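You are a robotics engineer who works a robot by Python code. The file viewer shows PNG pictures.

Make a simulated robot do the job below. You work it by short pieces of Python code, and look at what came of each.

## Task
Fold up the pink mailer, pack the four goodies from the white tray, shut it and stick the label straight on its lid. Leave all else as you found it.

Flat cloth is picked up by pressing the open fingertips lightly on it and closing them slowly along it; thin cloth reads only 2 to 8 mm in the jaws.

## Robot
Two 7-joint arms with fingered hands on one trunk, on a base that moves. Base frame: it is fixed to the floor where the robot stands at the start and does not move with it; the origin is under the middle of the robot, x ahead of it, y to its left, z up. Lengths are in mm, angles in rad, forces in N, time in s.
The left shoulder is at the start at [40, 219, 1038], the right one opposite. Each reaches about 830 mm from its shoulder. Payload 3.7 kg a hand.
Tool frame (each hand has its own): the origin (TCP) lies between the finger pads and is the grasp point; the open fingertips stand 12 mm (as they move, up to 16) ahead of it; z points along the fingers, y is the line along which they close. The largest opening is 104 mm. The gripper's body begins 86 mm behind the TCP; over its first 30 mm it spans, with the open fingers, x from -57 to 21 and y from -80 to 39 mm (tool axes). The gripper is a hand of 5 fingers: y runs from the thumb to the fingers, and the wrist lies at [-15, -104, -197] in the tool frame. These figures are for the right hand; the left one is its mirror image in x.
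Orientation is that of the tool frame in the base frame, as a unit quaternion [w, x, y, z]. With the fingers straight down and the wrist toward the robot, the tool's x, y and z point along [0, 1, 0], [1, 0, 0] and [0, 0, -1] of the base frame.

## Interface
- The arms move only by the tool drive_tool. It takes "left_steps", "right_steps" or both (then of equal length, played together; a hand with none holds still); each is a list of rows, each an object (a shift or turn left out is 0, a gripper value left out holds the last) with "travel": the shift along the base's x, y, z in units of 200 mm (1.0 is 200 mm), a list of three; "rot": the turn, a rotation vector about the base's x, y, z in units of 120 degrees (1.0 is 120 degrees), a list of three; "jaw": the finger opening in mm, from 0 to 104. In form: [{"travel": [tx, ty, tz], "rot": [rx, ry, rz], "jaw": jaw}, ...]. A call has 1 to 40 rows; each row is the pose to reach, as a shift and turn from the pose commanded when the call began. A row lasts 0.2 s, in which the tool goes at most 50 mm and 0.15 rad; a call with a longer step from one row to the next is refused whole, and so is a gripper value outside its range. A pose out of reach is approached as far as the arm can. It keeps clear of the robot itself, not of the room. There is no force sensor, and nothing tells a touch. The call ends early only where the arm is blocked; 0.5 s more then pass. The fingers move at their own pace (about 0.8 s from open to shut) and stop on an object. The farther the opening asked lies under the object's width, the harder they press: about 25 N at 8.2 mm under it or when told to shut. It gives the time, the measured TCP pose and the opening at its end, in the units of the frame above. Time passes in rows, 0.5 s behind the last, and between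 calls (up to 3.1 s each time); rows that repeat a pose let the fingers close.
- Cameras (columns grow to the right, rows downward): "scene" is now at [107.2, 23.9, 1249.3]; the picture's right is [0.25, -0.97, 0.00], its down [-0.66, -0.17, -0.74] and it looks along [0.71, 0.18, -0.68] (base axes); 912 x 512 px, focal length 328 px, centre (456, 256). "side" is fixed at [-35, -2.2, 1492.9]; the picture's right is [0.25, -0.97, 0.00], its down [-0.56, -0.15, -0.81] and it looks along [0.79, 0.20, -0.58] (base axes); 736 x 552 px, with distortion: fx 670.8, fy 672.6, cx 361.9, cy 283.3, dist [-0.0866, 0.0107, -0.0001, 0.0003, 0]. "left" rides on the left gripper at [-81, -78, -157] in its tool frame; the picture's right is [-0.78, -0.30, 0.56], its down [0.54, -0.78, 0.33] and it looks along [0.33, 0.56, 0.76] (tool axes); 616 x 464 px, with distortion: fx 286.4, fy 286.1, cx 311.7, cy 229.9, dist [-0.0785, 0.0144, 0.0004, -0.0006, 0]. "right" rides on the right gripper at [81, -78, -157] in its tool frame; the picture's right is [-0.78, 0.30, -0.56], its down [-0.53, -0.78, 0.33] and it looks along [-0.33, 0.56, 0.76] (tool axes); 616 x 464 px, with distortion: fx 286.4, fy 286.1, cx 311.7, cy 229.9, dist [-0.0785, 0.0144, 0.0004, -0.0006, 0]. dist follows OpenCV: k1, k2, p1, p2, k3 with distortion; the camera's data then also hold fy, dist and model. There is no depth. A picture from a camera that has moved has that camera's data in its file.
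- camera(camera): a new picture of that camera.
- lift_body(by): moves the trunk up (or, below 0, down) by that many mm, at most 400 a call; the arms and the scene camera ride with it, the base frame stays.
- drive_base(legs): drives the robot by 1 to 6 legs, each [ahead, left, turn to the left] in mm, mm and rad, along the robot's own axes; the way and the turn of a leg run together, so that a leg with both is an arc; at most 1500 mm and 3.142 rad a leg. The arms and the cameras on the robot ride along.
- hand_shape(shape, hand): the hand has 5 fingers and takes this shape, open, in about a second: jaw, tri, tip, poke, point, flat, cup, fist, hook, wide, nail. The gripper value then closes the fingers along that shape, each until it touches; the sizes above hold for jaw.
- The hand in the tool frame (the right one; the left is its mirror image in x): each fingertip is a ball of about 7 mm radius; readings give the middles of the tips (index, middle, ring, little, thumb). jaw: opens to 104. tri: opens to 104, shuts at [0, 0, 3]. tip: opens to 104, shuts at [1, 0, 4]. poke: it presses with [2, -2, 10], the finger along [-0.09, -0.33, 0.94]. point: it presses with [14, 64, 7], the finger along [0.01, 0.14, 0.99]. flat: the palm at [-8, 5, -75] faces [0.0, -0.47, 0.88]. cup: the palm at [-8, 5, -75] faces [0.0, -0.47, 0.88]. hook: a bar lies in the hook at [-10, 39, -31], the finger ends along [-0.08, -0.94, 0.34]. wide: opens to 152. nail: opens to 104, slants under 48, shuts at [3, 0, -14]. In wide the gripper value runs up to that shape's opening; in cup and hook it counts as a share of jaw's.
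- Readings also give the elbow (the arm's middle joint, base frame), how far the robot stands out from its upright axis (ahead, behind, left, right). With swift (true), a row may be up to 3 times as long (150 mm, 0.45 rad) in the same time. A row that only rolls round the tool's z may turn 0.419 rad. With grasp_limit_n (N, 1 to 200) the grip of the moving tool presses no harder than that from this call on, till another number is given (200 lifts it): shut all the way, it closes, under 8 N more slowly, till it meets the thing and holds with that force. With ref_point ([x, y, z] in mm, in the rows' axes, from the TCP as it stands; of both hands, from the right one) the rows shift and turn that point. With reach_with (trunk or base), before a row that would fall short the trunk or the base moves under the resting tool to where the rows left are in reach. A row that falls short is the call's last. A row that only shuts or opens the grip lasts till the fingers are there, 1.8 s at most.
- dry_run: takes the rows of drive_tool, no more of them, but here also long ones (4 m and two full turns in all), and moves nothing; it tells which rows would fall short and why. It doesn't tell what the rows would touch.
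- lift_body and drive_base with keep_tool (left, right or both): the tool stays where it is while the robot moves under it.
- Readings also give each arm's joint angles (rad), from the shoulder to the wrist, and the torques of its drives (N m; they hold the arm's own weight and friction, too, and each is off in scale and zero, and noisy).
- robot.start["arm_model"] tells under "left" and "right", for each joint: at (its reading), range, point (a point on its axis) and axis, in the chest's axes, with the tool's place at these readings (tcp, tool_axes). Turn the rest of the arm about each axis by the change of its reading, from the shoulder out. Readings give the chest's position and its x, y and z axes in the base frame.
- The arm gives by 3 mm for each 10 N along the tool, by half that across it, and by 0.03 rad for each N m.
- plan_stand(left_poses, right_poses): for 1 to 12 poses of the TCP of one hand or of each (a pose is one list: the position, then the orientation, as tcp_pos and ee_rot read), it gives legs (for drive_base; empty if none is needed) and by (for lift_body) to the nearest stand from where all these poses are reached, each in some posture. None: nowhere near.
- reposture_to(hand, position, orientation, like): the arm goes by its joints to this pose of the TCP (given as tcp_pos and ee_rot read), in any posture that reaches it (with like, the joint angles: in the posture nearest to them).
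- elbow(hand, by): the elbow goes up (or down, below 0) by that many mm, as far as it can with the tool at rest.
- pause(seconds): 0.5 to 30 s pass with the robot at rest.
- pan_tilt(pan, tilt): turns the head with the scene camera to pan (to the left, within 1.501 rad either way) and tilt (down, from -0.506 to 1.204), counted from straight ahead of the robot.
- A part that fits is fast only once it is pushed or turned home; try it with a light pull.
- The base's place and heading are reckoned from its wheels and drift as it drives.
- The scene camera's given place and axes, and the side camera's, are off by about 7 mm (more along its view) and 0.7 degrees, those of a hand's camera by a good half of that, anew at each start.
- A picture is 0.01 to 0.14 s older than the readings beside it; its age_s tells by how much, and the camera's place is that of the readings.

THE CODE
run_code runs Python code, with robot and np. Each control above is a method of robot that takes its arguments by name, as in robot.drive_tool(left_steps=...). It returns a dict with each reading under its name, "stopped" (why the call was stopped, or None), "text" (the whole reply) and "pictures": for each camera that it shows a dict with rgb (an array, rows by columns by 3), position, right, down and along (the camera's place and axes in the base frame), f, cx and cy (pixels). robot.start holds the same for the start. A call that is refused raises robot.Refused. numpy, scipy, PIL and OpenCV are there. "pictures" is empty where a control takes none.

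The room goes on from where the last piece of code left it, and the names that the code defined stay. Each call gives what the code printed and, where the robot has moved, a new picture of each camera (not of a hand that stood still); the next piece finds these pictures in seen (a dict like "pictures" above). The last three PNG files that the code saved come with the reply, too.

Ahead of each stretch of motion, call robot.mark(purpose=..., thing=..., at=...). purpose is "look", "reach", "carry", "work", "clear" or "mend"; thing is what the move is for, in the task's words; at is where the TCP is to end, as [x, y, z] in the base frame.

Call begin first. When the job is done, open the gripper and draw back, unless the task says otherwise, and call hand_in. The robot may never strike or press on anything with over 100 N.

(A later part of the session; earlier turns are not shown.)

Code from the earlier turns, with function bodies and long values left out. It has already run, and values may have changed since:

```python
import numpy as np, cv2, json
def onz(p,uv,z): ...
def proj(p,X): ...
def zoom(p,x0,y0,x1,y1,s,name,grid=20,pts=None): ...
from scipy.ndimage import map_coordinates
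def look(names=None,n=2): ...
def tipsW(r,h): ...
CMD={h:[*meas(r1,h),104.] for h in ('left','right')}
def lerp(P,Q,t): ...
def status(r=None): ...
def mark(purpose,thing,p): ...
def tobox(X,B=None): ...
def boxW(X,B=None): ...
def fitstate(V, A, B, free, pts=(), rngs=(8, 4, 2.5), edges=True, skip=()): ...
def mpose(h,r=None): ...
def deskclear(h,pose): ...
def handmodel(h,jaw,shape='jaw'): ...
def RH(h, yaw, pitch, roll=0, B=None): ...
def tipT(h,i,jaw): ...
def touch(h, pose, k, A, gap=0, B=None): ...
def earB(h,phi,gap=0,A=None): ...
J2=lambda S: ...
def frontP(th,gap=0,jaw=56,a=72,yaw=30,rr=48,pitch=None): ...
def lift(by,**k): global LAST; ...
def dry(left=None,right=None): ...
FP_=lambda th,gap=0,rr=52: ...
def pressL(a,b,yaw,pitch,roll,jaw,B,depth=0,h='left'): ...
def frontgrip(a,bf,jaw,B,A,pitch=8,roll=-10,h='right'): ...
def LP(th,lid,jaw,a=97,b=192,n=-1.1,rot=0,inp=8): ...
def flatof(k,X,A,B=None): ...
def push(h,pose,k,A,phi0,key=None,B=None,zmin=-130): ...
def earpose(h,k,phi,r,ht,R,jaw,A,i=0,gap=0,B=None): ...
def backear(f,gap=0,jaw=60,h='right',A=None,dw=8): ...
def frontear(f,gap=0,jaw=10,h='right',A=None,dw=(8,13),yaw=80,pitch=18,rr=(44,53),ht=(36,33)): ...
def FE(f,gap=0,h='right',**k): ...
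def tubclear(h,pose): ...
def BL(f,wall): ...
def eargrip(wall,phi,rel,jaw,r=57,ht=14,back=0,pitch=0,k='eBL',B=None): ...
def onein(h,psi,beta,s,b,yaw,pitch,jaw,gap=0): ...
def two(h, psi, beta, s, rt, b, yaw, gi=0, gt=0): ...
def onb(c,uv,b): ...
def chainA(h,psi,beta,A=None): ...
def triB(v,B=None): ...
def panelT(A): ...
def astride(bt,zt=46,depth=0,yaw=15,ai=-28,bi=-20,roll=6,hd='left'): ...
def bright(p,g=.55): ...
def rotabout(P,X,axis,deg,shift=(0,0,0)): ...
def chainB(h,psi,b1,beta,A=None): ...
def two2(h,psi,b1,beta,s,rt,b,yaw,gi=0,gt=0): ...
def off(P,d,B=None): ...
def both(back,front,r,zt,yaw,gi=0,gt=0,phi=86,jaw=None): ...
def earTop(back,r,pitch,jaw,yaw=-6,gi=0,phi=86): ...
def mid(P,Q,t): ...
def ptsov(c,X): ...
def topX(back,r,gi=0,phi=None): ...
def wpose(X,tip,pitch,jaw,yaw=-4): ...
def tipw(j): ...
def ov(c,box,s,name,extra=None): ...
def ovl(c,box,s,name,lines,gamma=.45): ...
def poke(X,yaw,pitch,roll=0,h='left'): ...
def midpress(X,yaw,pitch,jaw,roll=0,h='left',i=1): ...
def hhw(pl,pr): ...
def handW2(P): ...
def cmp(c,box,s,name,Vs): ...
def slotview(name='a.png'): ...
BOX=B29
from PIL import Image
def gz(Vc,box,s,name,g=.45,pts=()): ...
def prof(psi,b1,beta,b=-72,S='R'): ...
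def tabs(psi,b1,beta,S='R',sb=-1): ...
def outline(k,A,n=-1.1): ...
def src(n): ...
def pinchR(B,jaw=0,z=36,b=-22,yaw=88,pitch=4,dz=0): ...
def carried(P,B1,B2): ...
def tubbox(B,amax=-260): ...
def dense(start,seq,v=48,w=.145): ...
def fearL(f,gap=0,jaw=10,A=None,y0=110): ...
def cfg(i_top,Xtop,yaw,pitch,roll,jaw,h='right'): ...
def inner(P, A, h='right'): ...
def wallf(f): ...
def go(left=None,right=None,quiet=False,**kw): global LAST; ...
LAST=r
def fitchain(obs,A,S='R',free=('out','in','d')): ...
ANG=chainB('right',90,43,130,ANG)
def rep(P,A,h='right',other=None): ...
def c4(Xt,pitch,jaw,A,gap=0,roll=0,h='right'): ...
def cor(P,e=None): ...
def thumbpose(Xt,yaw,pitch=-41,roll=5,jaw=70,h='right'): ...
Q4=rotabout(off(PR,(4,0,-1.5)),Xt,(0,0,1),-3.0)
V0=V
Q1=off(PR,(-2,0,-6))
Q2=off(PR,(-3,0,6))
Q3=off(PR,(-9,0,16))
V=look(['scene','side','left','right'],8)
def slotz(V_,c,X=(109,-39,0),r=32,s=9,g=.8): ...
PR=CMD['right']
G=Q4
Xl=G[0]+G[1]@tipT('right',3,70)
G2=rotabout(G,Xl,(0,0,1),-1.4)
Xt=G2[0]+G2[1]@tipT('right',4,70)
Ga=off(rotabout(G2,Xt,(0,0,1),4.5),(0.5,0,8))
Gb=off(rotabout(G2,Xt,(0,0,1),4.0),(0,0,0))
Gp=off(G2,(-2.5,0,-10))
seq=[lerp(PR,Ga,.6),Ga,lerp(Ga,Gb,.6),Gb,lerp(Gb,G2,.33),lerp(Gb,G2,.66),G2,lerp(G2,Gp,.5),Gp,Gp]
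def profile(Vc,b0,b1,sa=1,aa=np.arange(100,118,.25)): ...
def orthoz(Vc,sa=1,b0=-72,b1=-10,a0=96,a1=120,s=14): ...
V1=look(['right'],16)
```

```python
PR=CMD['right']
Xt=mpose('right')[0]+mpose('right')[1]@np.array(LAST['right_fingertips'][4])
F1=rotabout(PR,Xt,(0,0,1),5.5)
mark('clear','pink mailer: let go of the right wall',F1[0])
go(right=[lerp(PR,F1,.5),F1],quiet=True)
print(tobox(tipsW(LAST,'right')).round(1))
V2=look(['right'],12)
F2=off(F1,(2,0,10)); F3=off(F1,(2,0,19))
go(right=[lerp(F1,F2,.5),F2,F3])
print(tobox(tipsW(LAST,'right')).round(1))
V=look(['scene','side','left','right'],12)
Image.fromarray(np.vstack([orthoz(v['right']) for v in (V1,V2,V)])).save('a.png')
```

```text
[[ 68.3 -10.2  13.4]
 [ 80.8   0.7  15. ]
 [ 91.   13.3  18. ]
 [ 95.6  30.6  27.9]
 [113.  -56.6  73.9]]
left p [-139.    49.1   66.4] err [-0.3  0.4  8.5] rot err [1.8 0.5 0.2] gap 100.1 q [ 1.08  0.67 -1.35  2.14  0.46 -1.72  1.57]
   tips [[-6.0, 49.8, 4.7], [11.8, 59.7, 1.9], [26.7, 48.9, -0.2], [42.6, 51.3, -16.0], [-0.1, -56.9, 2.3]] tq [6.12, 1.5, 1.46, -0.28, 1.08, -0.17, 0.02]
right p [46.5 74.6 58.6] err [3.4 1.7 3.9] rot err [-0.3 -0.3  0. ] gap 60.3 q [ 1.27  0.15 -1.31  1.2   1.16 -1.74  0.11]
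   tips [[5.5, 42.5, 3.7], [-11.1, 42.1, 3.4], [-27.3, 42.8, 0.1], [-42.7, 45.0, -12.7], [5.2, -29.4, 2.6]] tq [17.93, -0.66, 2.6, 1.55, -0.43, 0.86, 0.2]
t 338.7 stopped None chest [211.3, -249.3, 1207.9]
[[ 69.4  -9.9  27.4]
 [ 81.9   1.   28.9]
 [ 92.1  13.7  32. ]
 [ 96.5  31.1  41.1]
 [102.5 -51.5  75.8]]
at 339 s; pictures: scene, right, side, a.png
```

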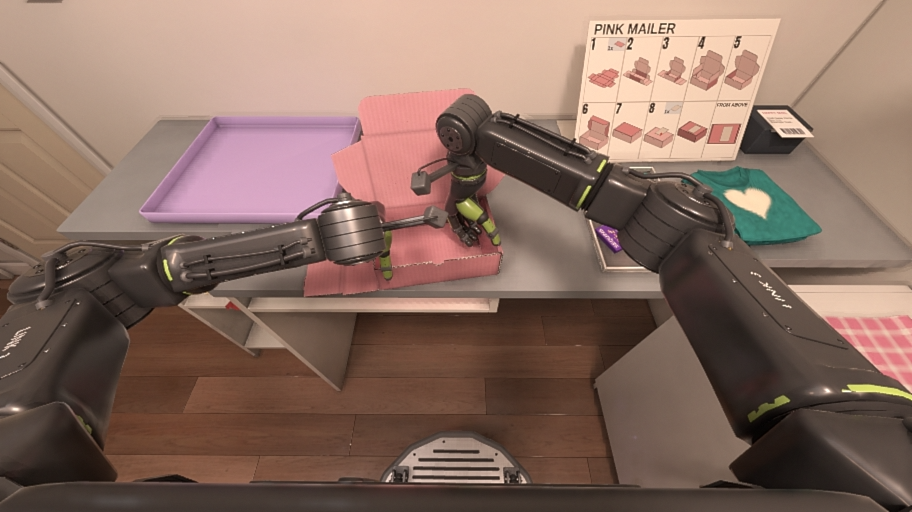

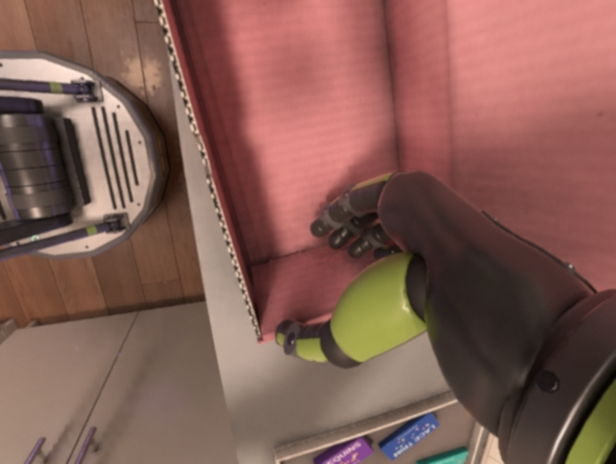

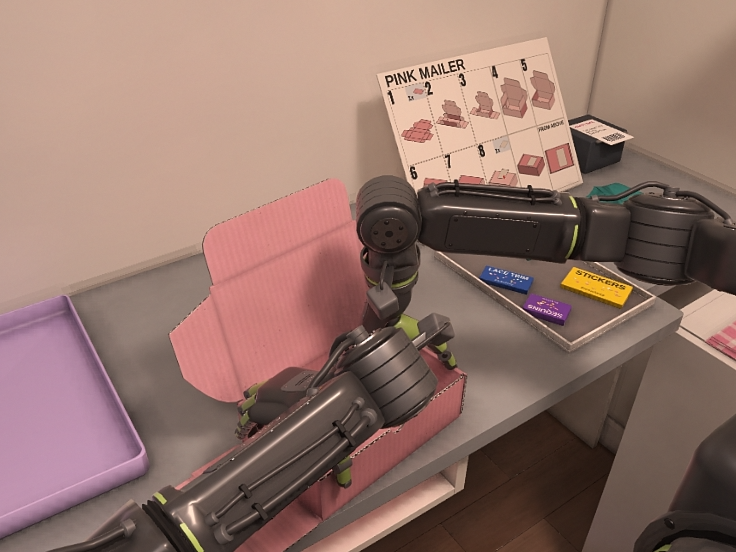

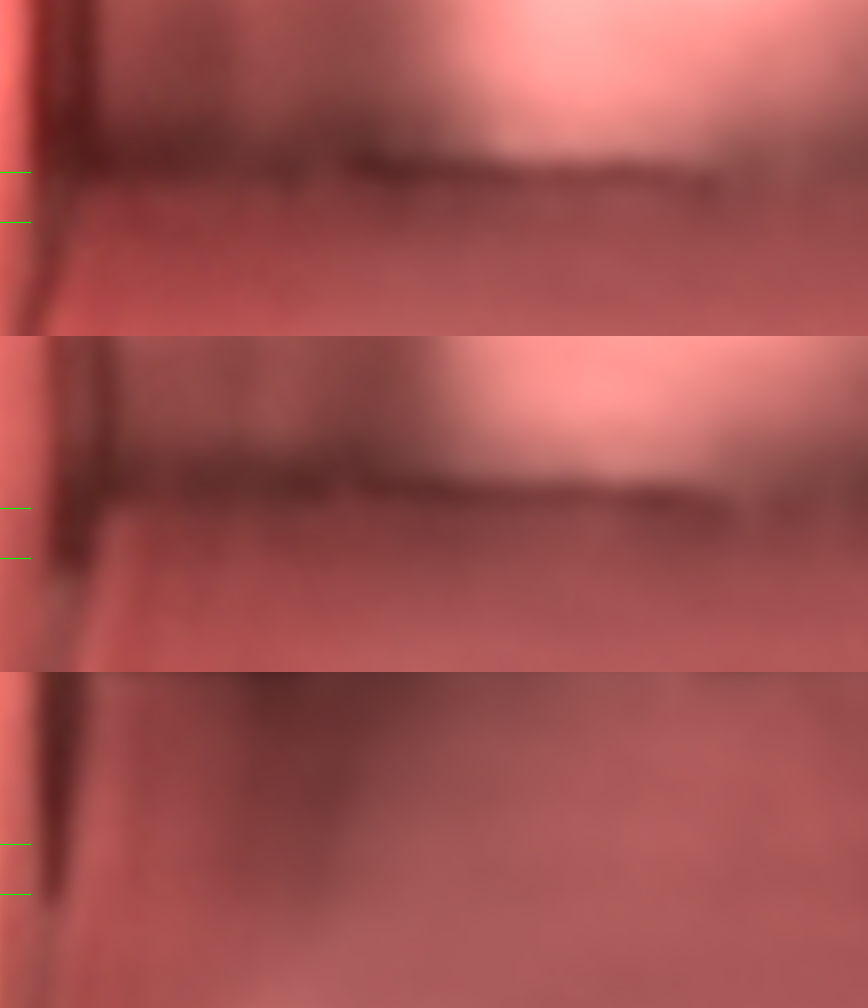

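```python
PR=CMD['right']
Xl=G[0]+G[1]@tipT('right',3,70)
G3=off(rotabout(G,Xl,(0,0,1),-3.0),(0.3,0,0.5))
Xt=G3[0]+G3[1]@tipT('right',4,70); print(tobox(Xt).round(1))
Ga=off(rotabout(G3,Xt,(0,0,1),4.0),(0,0,11)); Gb=rotabout(G3,Xt,(0,0,1),3.0)
up=off(PR,(0,0,7))
mark('mend','pink mailer: press right wall home again',G3[0])
go(right=[up,lerp(up,Ga,.5),Ga,Ga,Ga,Ga])
print(tobox(tipsW(LAST,'right')).round(1))
if abs(LAST['right_fingertips'][4][1]+42)<2.5:
    go(right=[lerp(Ga,Gb,.5),Gb,lerp(Gb,G3,.5),G3])
    print(tobox(tipsW(LAST,'right')).round(1))
V=look(['scene','side','left','right'],12)
Image.fromarray(np.vstack([orthoz(v['right']) for v in (V0,V)])).save('a.png')
c0=proj(V['side'],boxW((112,-72,68)))[0].astype(int); b_=(c0[0]-16,c0[1]-20,c0[0]+14,c0[1]+12)
gz(V['side'],b_,20,'c.png',g=1.);
```

```text
[107.2 -56.6  71.5]
left p [-138.9   49.2   66.4] err [-0.2  0.5  8.5] rot err [1.8 0.5 0.2] gap 100.1 q [ 1.08  0.67 -1.35  2.14  0.46 -1.73  1.57]
   tips [[-6.0, 49.8, 4.7], [11.8, 59.7, 1.9], [26.7, 48.9, -0.2], [42.6, 51.3, -16.0], [-0.1, -56.9, 2.3]] tq [6.33, 1.19, 1.42, -0.61, 1.13, -0.09, 0.01]
right p [45.3 75.1 59. ] err [2.6 0.7 1.8] rot err [-0.1  0.1  0. ] gap 72.7 q [ 1.27  0.15 -1.3   1.19  1.16 -1.74  0.16]
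   tips [[5.5, 42.5, 3.7], [-11.1, 42.1, 3.4], [-27.3, 42.8, 0.1], [-43.2, 47.2, -13.5], [-0.2, -42.5, 3.2]] tq [19.61, 0.38, 2.83, 1.12, -0.51, 0.16, 0.04]
t 340.9 stopped None chest [211.6, -248.9, 1207.9]
[[ 69.2  -7.9  28. ]
 [ 82.2   2.3  29.5]
 [ 93.1  14.4  32.6]
 [ 97.6  33.5  40.9]
 [110.4 -56.5  84.5]]
left p [-139.2   49.1   66.4] err [-0.6  0.4  8.5] rot err [1.8 0.4 0.2] gap 100.1 q [ 1.08  0.67 -1.35  2.14  0.46 -1.73  1.57]
   tips [[-6.0, 49.8, 4.7], [11.8, 59.7, 1.9], [26.7, 48.9, -0.2], [42.6, 51.3, -16.0], [-0.1, -56.9, 2.3]] tq [6.06, 1.36, 1.11, -0.68, 1.09, -0.09, -0.04]
right p [45.  77.1 50.1] err [0.6 1.1 3.9] rot err [-0.1  0.   0.3] gap 72.6 q [ 1.25  0.14 -1.29  1.17  1.14 -1.73  0.2 ]
   tips [[5.5, 42.5, 3.7], [-11.1, 42.1, 3.4], [-27.3, 42.8, 0.1], [-42.4, 45.1, -13.1], [0.3, -45.0, 3.4]] tq [18.43, 0.58, 2.14, 0.99, -0.63, -0.14, 0.05]
t 342.3 stopped None chest [211.8, -248.3, 1207.9]
[[ 70.7  -4.5  19.1]
 [ 84.3   4.8  20.6]
 [ 96.   16.1  23.7]
 [102.   32.9  33.1]
 [109.2 -57.7  77.1]]
at 342 s; pictures: scene, right, side, a.png, c.png
```

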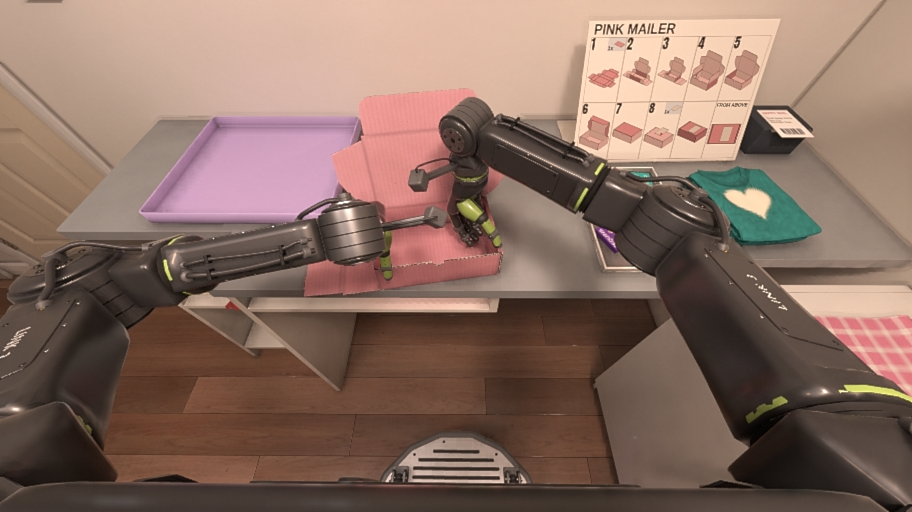

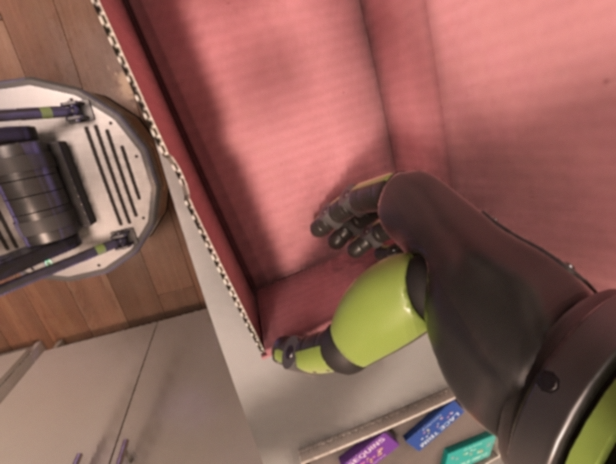

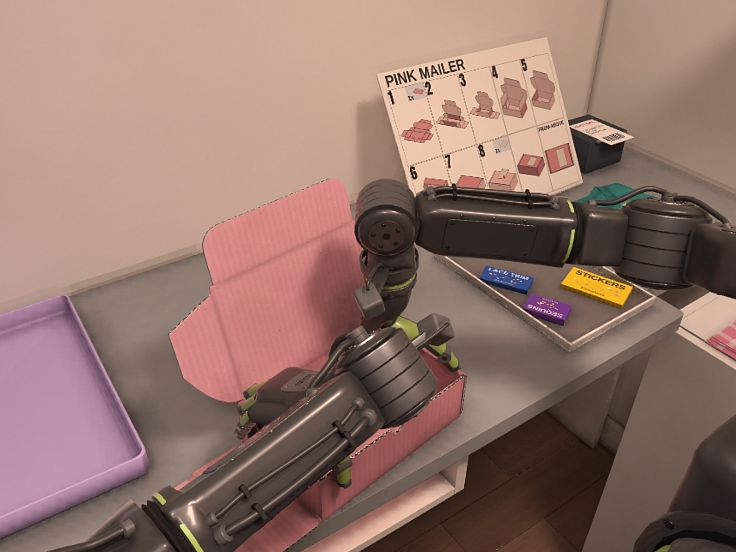

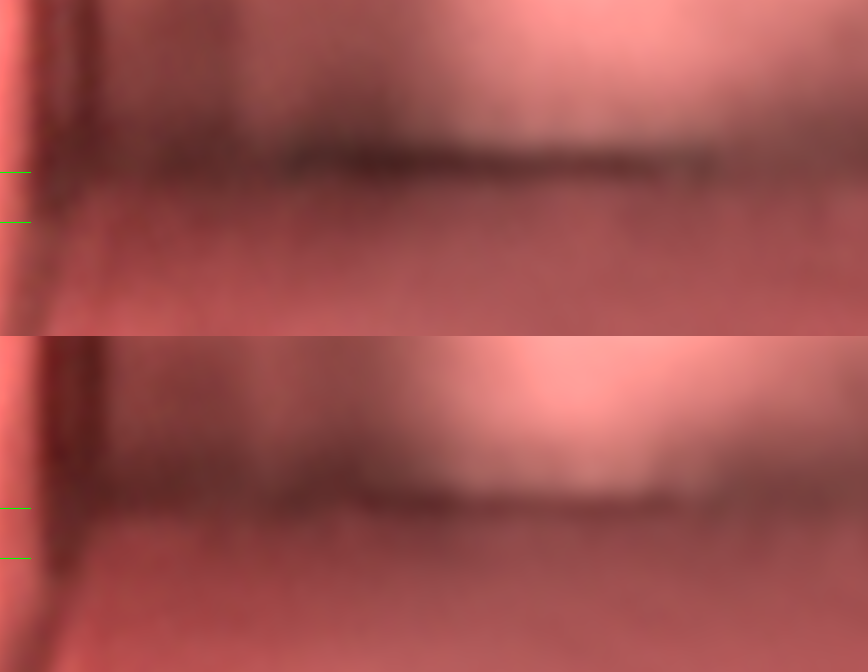

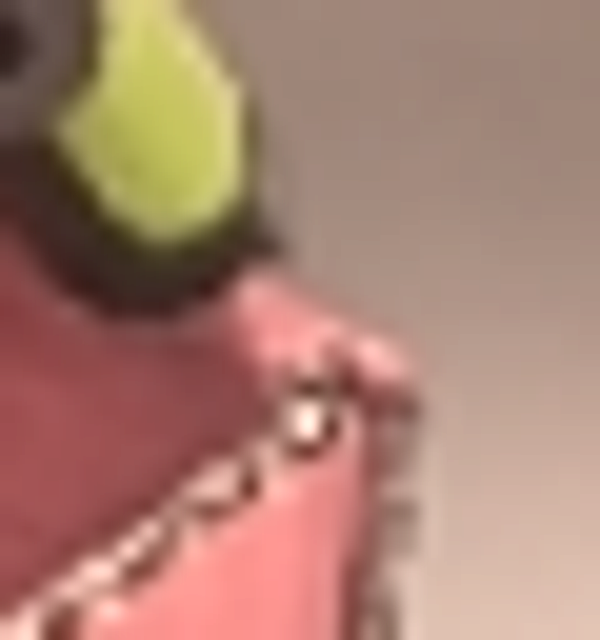

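```python
import linecache
ks=[k for k in linecache.cache.keys() if 'code' in k][-8:]; print(ks)
look(['scene','side','left','right'],1)
from PIL import Image
for c in ['side','right','left']: Image.fromarray(V[c]['rgb']).save(f'/tmp/cur_{c}.png')
status()
```

```text
['code231', 'code232', 'code233', 'code234', 'code235', 'code236', 'code237', 'code238']
left p [-139.2   49.1   66.4] err [-0.6  0.4  8.5] rot err [1.8 0.4 0.2] gap 100.1 q [ 1.08  0.67 -1.35  2.14  0.46 -1.73  1.57]
   tips [[-6.0, 49.8, 4.7], [11.8, 59.7, 1.9], [26.7, 48.9, -0.2], [42.6, 51.3, -16.0], [-0.1, -56.9, 2.3]] tq [6.06, 1.36, 1.11, -0.68, 1.09, -0.09, -0.04]
right p [45.  77.1 50.1] err [0.6 1.1 3.9] rot err [-0.1  0.   0.3] gap 72.6 q [ 1.25  0.14 -1.29  1.17  1.14 -1.73  0.2 ]
   tips [[5.5, 42.5, 3.7], [-11.1, 42.1, 3.4], [-27.3, 42.8, 0.1], [-42.4, 45.1, -13.1], [0.3, -45.0, 3.4]] tq [18.43, 0.58, 2.14, 0.99, -0.63, -0.14, 0.05]
t 342.3 stopped None chest [211.8, -248.3, 1207.9]
at 342 s; pictures: cur_side.png, cur_right.png, cur_left.png
```

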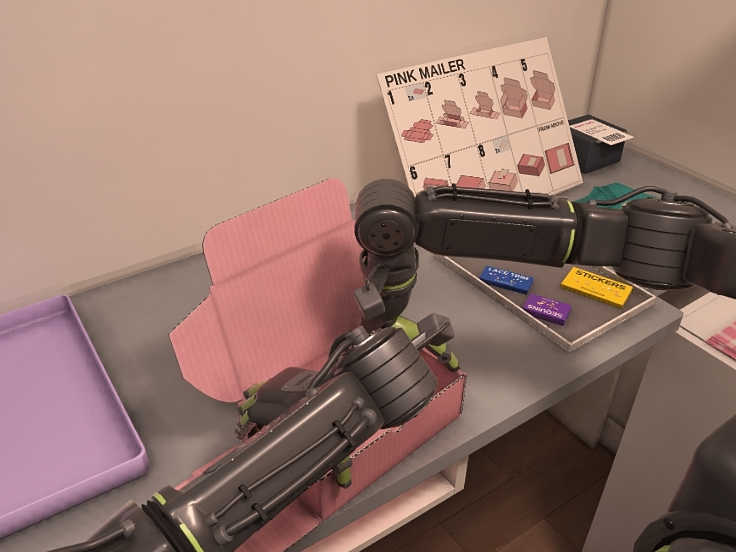

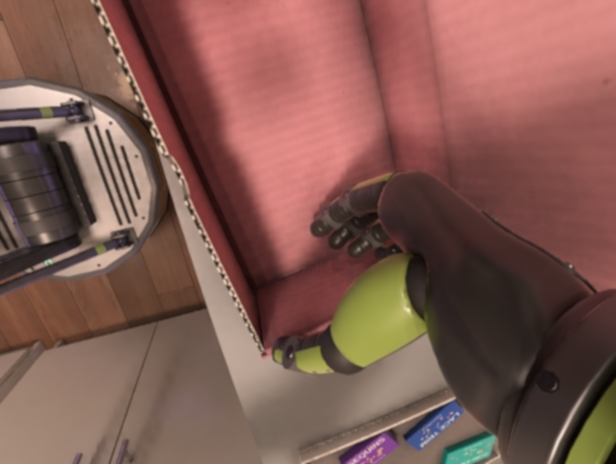

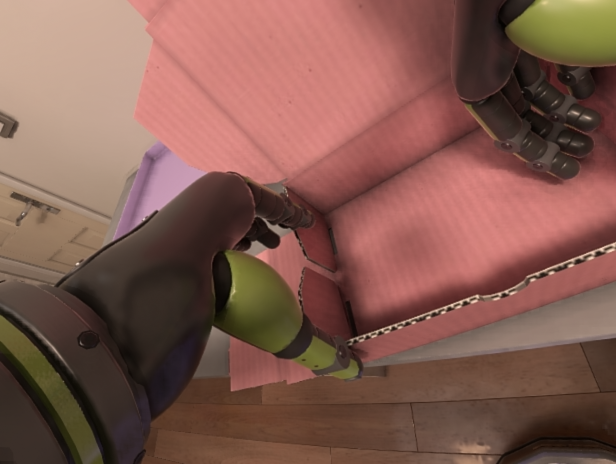

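```python
V0=look(['scene','side','left','right'],12)
G4=off(G3,(-3.5,0,-7.3))
mark('work','pink mailer: press right wall home',G4[0])
go(right=[lerp(G3,G4,.5),G4])
print(tobox(tipsW(LAST,'right')).round(1))
V=look(['scene','side','left','right'],12)
Image.fromarray(np.vstack([orthoz(v['right']) for v in (V0,V)])).save('a.png')
c0=proj(V['side'],boxW((112,-72,68)))[0].astype(int); b_=(c0[0]-16,c0[1]-20,c0[0]+14,c0[1]+12)
gz(V['side'],b_,20,'c.png',g=1.);
```

```text
left p [-139.4   49.    66.4] err [-0.7  0.3  8.5] rot err [1.8 0.4 0.2] gap 100.0 q [ 1.08  0.67 -1.35  2.14  0.46 -1.72  1.57]
   tips [[-6.0, 49.8, 4.7], [11.8, 59.7, 1.9], [26.7, 48.9, -0.2], [42.6, 51.3, -16.0], [-0.1, -56.9, 2.3]] tq [6.47, 1.21, 1.31, -0.63, 1.11, -0.22, -0.02]
right p [41.9 78.1 44.3] err [1.  2.7 5.4] rot err [-0.2 -0.3  0.2] gap 72.3 q [ 1.25  0.13 -1.3   1.14  1.13 -1.73  0.2 ]
   tips [[5.5, 42.5, 3.7], [-11.1, 42.1, 3.4], [-27.3, 42.8, 0.1], [-42.5, 41.4, -12.3], [-0.6, -46.3, 3.0]] tq [16.12, 0.43, 1.15, 0.92, -0.71, 0.28, 0.05]
t 343.4 stopped None chest [210.9, -248.6, 1208.6]
[[ 68.   -3.1  13.1]
 [ 81.6   6.2  14.7]
 [ 93.3  17.5  17.8]
 [101.2  31.6  29. ]
 [107.2 -56.4  72.7]]
at 344 s; pictures: scene, right, side, a.png, c.png
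```

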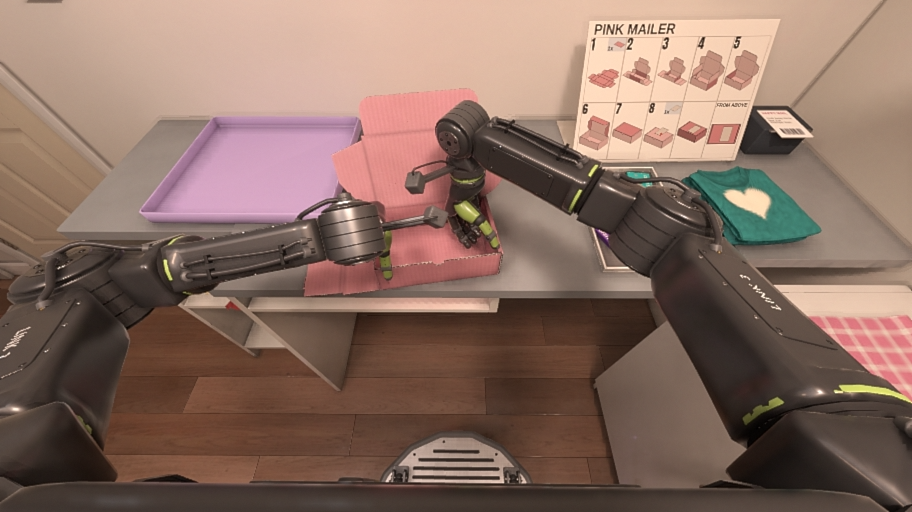

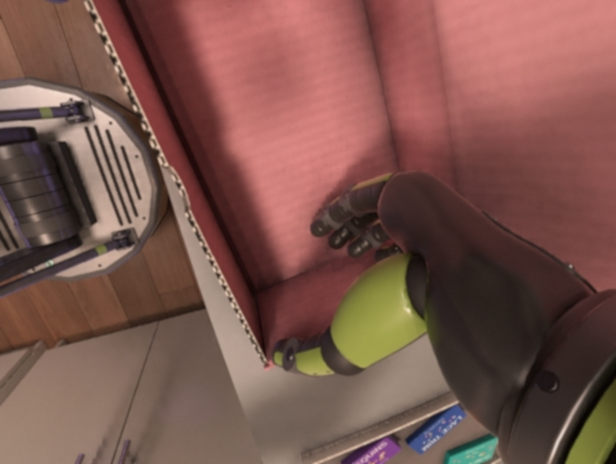

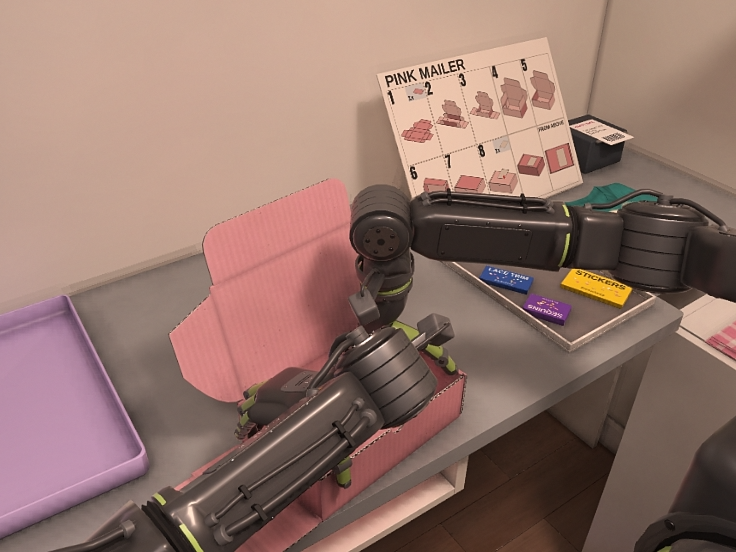

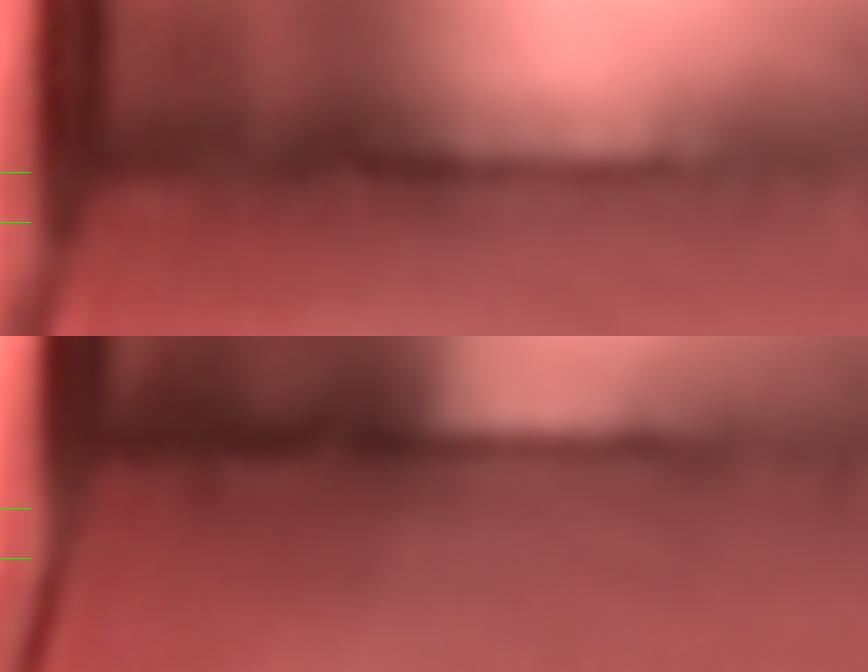

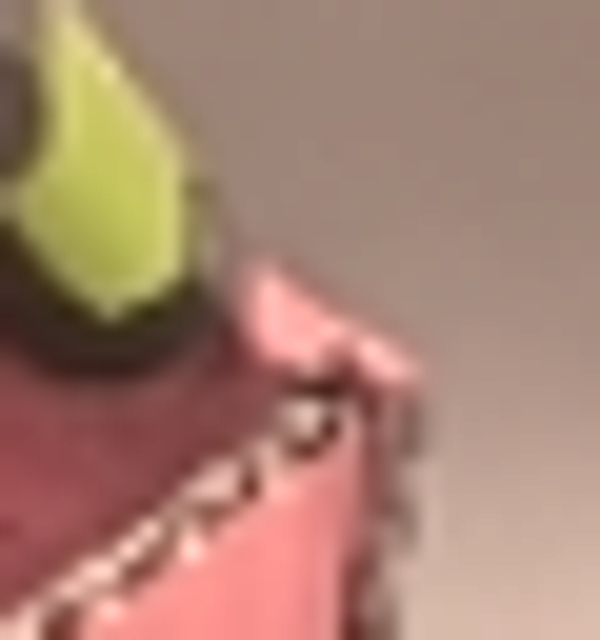

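```python
V0=V
H1=off(G3,(-1,0,4.5)); H2=off(G3,(2.5,0,6.5)); H3=off(G3,(5,0,4.5))
mark('mend','pink mailer: press right inner wall out against the ears',H3[0])
go(right=[lerp(G4,H1,.55),H1,H2,H3])
print(tobox(tipsW(LAST,'right')).round(1))
V=look(['scene','side','left','right'],12)
A_,B_=fitstate(V,ANG,BOX,['front','back','lid','x','y','yaw'],skip=('eFR','eBR','eBL','spR','inR','outR','eFL'),rngs=(6,3,2.5))
Image.fromarray(np.vstack([orthoz(v['right']) for v in (V0,V)])).save('a.png')
c0=proj(V['side'],boxW((112,-72,68)))[0].astype(int); b_=(c0[0]-16,c0[1]-20,c0[0]+14,c0[1]+12)
gz(V['side'],b_,20,'c.png',g=1.);
```

```text
left p [-139.2   49.7   65.8] err [-0.5  1.   7.9] rot err [1.8 0.4 0.2] gap 100.0 q [ 1.08  0.67 -1.35  2.14  0.46 -1.73  1.57]
   tips [[-6.0, 49.8, 4.7], [9.5, 61.4, 2.3], [26.7, 48.9, -0.2], [42.6, 51.3, -16.0], [0.2, -57.1, 3.2]] tq [5.93, 1.99, 1.23, -0.21, 1.2, -0.11, -0.06]
right p [48.9 78.7 53. ] err [-0.4  2.   2.3] rot err [-0.2  0.2  0.2] gap 66.6 q [ 1.26  0.16 -1.28  1.18  1.14 -1.74  0.2 ]
   tips [[5.5, 42.5, 3.7], [-11.1, 42.1, 3.4], [-27.3, 42.8, 0.1], [-40.7, 34.6, -11.0], [0.1, -38.2, 3.1]] tq [19.75, 2.32, 2.35, 1.58, -1.12, -0.52, 0.15]
t 344.9 stopped None chest [212.5, -247.6, 1208.7]
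[[ 74.7  -3.5  22. ]
 [ 88.4   5.8  23.5]
 [100.1  17.1  26.5]
 [109.8  25.1  41. ]
 [110.7 -52.1  75.8]]
fit {'front': 92.2, 'back': 90.3, 'lid': -14.9, 'x': -44.0, 'y': 92.5, 'yaw': 8.8} {'dustR': 3, 'tuck': 80, 'inL': 23, 'dustL': 48, 'front': 37} pts
at 345 s; pictures: scene, right, side, a.png, c.png
```

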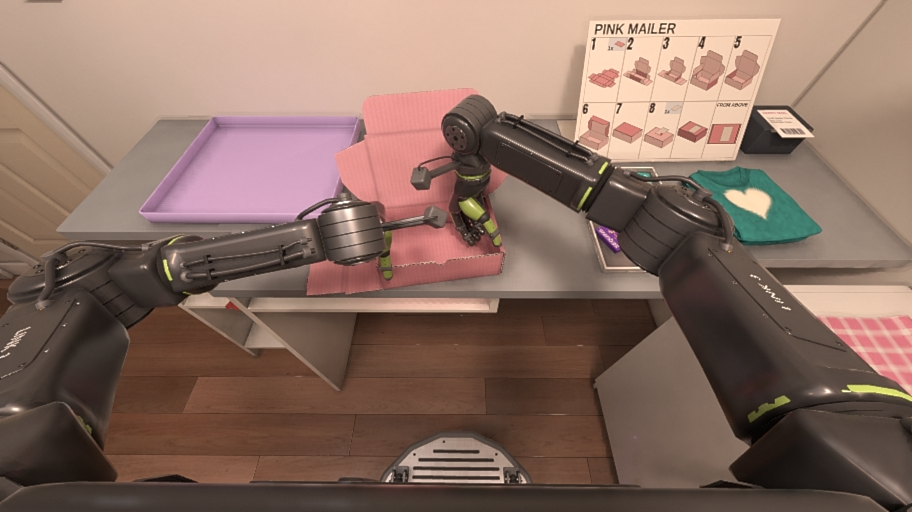

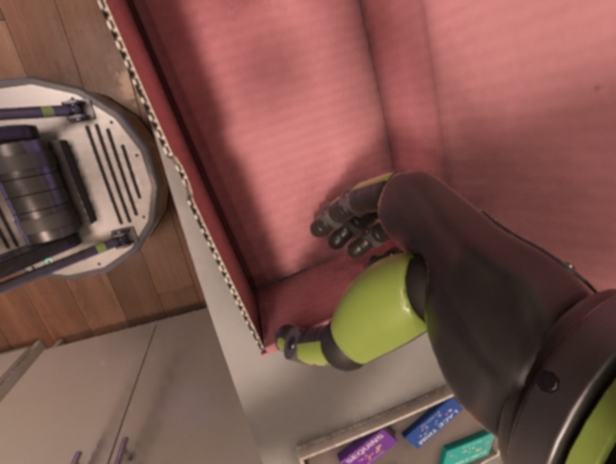

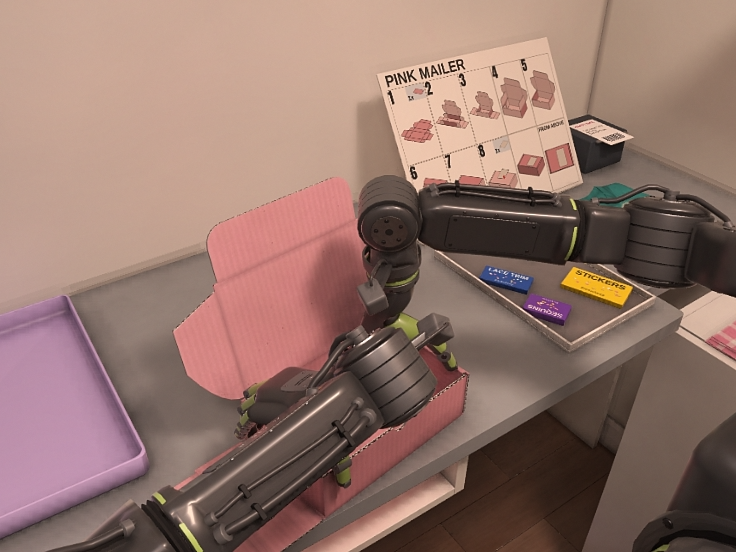

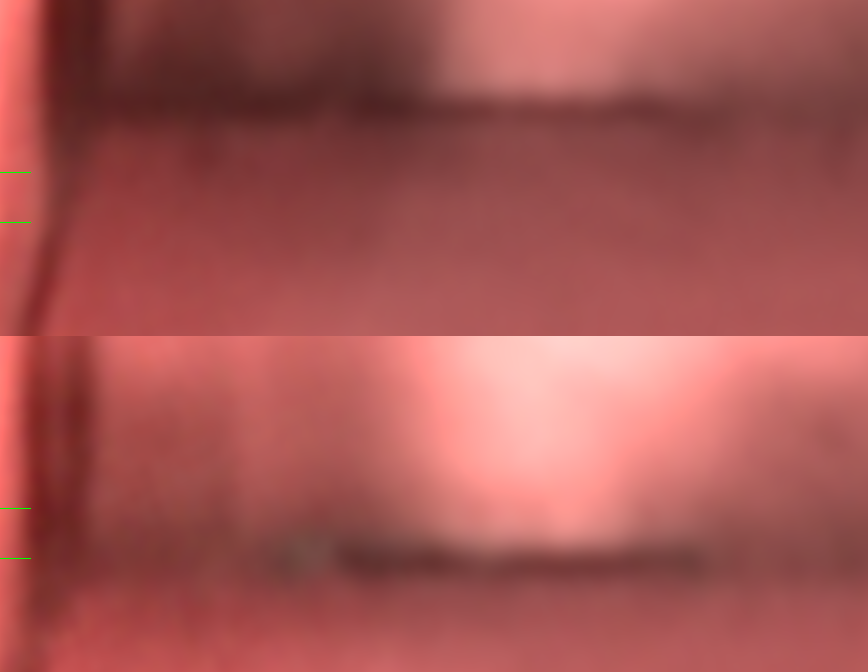

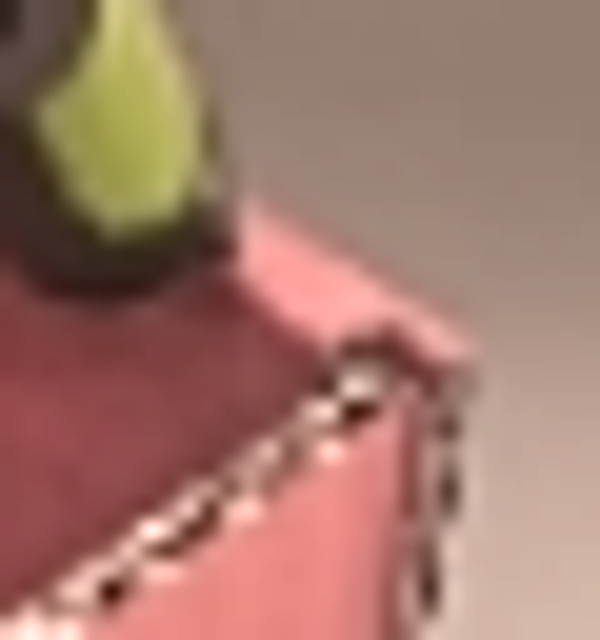

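```python
ANG.update(back=A_['back'],lid=A_['lid'],front=A_['front']); Bold=list(BOX); BOX[:]=B_
r=robot.camera(camera='right'); print({k:r[k] for k in r if 'fingertips' in k or k=='t'})
V=look(['scene','side','left','right'],16)
A_,B_=fitstate(V,ANG,BOX,['front','back','lid','x','y','yaw'],skip=('eFR','eBR','eBL','spR','inR','outR','eFL'),rngs=(6,3,2.5))
LAST=robot.camera(camera='right')
print(tobox(tipsW(LAST,'right')).round(1)); print(tobox(tipsW(LAST,'left')).round(1)); status()
Image.fromarray(orthoz(V['right'])).save('a.png')
gz(V['right'],(230,240,350,380),7,'c.png',g=.7);
```

```text
{}
fit {'front': 92.1, 'back': 90.3, 'lid': -15.0, 'x': -44.0, 'y': 92.6, 'yaw': 8.8} {'dustR': 3, 'tuck': 80, 'inL': 23, 'dustL': 48, 'front': 37} pts 
Traceback (most recent call last):
  File "code245", line 6, in <module>
    print(tobox(tipsW(LAST,'right')).round(1)); print(tobox(tipsW(LAST,'left')).round(1)); status()
                ~~~~~^^^^^^^^^^^^^^
  File "code14", line 12, in tipsW
    def tipsW(r,h): return b2w(tips(r,h))
                               ~~~~^^^^^
  File "code6", line 11, in tips
    def tips(r,h): return np.array(r[h+'_tcp_pos'])+np.array(r[h+'_fingertips'])@Rq(r[h+'_ee_rot']).T
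                                   ~^^^^^^^^^^^^^^
KeyError: 'right_tcp_pos'
at 345 s; pictures: none, as the robot has not moved
```

```python
LAST=robot.pause(seconds=0.5)
V=look(['scene','side','left','right'],16)
A_,B_=fitstate(V,ANG,BOX,['front','back','lid','x','y','yaw'],skip=('eFR','eBR','eBL','spR','inR','outR','eFL'),rngs=(6,3,2.5))
ANG.update(back=A_['back'],lid=A_['lid'],front=A_['front']); BOX[:]=B_
print(tobox(tipsW(LAST,'right')).round(1)); print(tobox(tipsW(LAST,'left')).round(1)); status()
Image.fromarray(orthoz(V['right'])).save('a.png')
gz(V['right'],(230,240,350,380),7,'c.png',g=.7);
```

```text
fit {'front': 94.1, 'back': 90.4, 'lid': -15.0, 'x': -43.9, 'y': 92.5, 'yaw': 8.8} {'dustR': 3, 'tuck': 80, 'inL': 23, 'dustL': 47, 'front': 34} pts 
[[ 69.1  -5.9  22. ]
 [ 82.7   3.5  23.5]
 [ 94.3  14.9  26.6]
 [103.9  22.8  41.1]
 [107.9 -56.   79.2]]
[[-100.6   22.6   65.3]
 [-117.3   32.1   68.6]
 [-132.9   17.6   69.9]
 [-148.9   16.8   85.8]
 [ -94.6  -84.1   57.9]]
left p [-139.3   49.6   65.8] err [-0.6  0.9  7.9] rot err [1.8 0.2 0.2] gap 100.0 q [ 1.08  0.67 -1.35  2.14  0.46 -1.73  1.57]
   tips [[-6.0, 49.8, 4.7], [9.5, 61.4, 2.3], [26.7, 48.9, -0.2], [42.6, 51.3, -16.0], [0.2, -57.1, 3.2]] tq [5.64, 1.41, 1.21, -0.18, 1.26, -0.18, -0.03]
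right p [48.4 78.4 53. ] err [-0.9  1.7  2.3] rot err [-0.1  0.2  0.7] gap 72.4 q [ 1.25  0.16 -1.28  1.18  1.14 -1.74  0.2 ]
   tips [[5.5, 42.5, 3.7], [-11.1, 42.1, 3.4], [-27.3, 42.8, 0.1], [-40.6, 34.5, -10.9], [-1.0, -42.6, 2.4]] tq [19.88, 2.75, 2.38, 1.08, -1.18, -0.59, 0.1]
t 345.4 stopped None chest [212.3, -247.5, 1208.7]
at 345 s; pictures: scene, right, side, a.png, c.png
```

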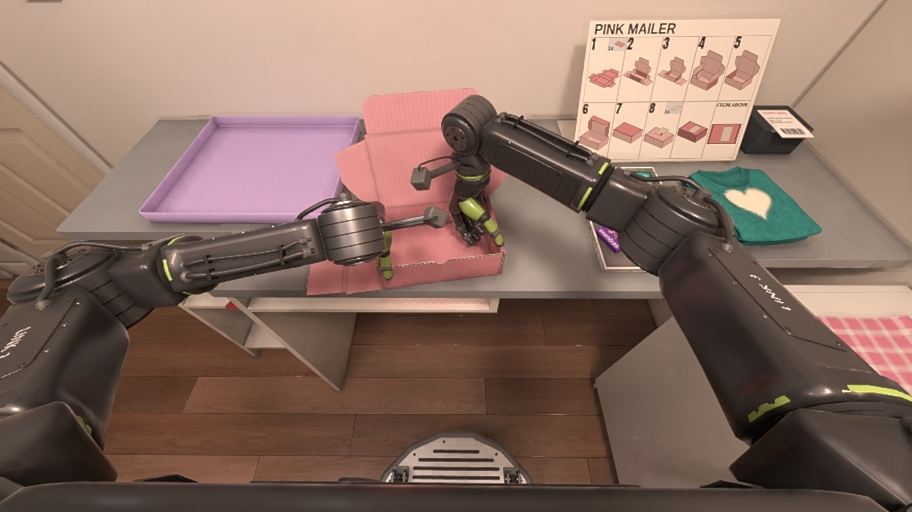

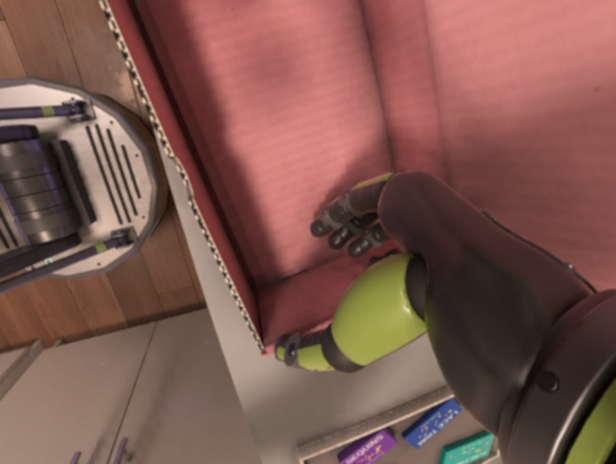

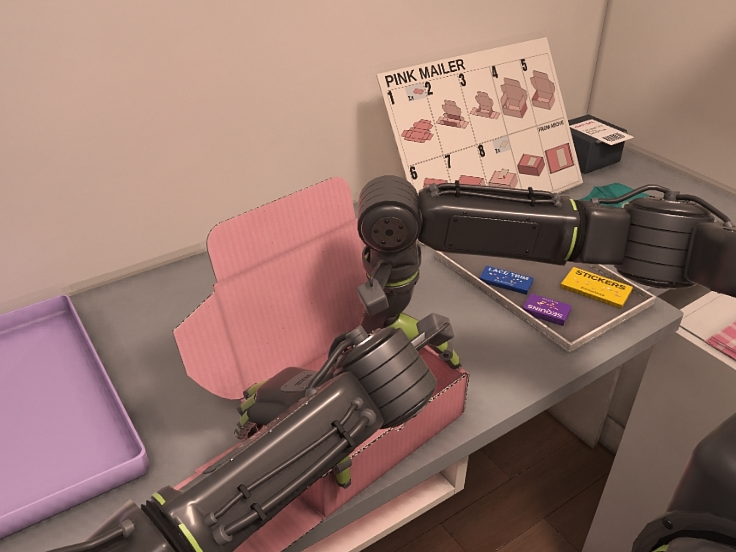

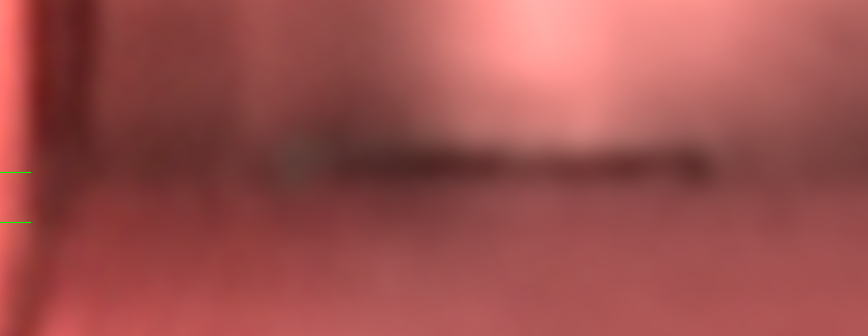

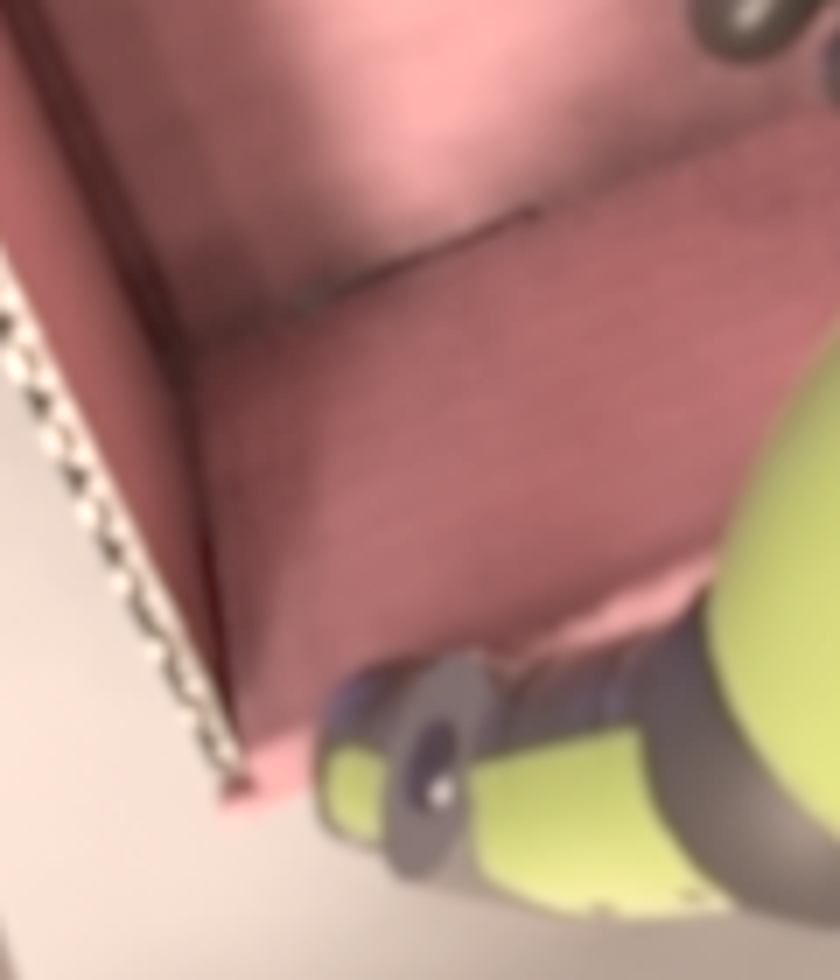

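```python
Vc=V['right']; print(tobox(Vc['position']) if 'position' in Vc else Vc.keys())
def px(x,y): return (230+x/7-.5,240+y/7-.5)
for nm,(x,y),z in [('inner edge front',(245,752),70.5),('outer edge front',(224,826),68),('inner edge mid',(700,560),70.5),('thumb',(395,745),78),('thumb lo',(400,830),78),('thumb hi',(385,660),78)]:
    print(nm,tobox(onz(Vc,px(x,y),z)).round(1))
Xt=tipsW(LAST,'right')[4]
print(proj(Vc,Xt),px(395,745))
A=chainB('right',90,68,180,ANG)
P_=lambda a,z:boxW([(a,b,z) for b in np.linspace(-72,-20,14)])
gz(Vc,(250,320,320,375),14,'c.png',g=.7,pts=[(P_(109.2,70.5),(255,255,0)),(P_(117,68),(0,255,255)),(Xt[None],(255,0,0))]);
c0=proj(V['side'],boxW((112,-65,68)))[0].astype(int); b_=(c0[0]-20,c0[1]-22,c0[0]+16,c0[1]+14)
gz(V['side'],b_,22,'b.png',g=1.,pts=[(P_(109.2,70.5),(255,255,0)),(P_(117,68),(0,255,255)),(Xt[None],(255,0,0))]);
```

```text
[-10.57694572 -44.27268192 213.55189783]
inner edge front [[107.  -68.5  70.5]]
outer edge front [[115.7 -73.4  68. ]]
inner edge mid [[108.  -25.6  70.5]]
thumb [[106.5 -55.9  78. ]]
thumb lo [[115.2 -58.5  78. ]]
thumb hi [[ 98.  -53.9  78. ]]
[[286.94545631 349.03045248]] (285.92857142857144, 345.92857142857144)
at 345 s; pictures: c.png, b.png
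```

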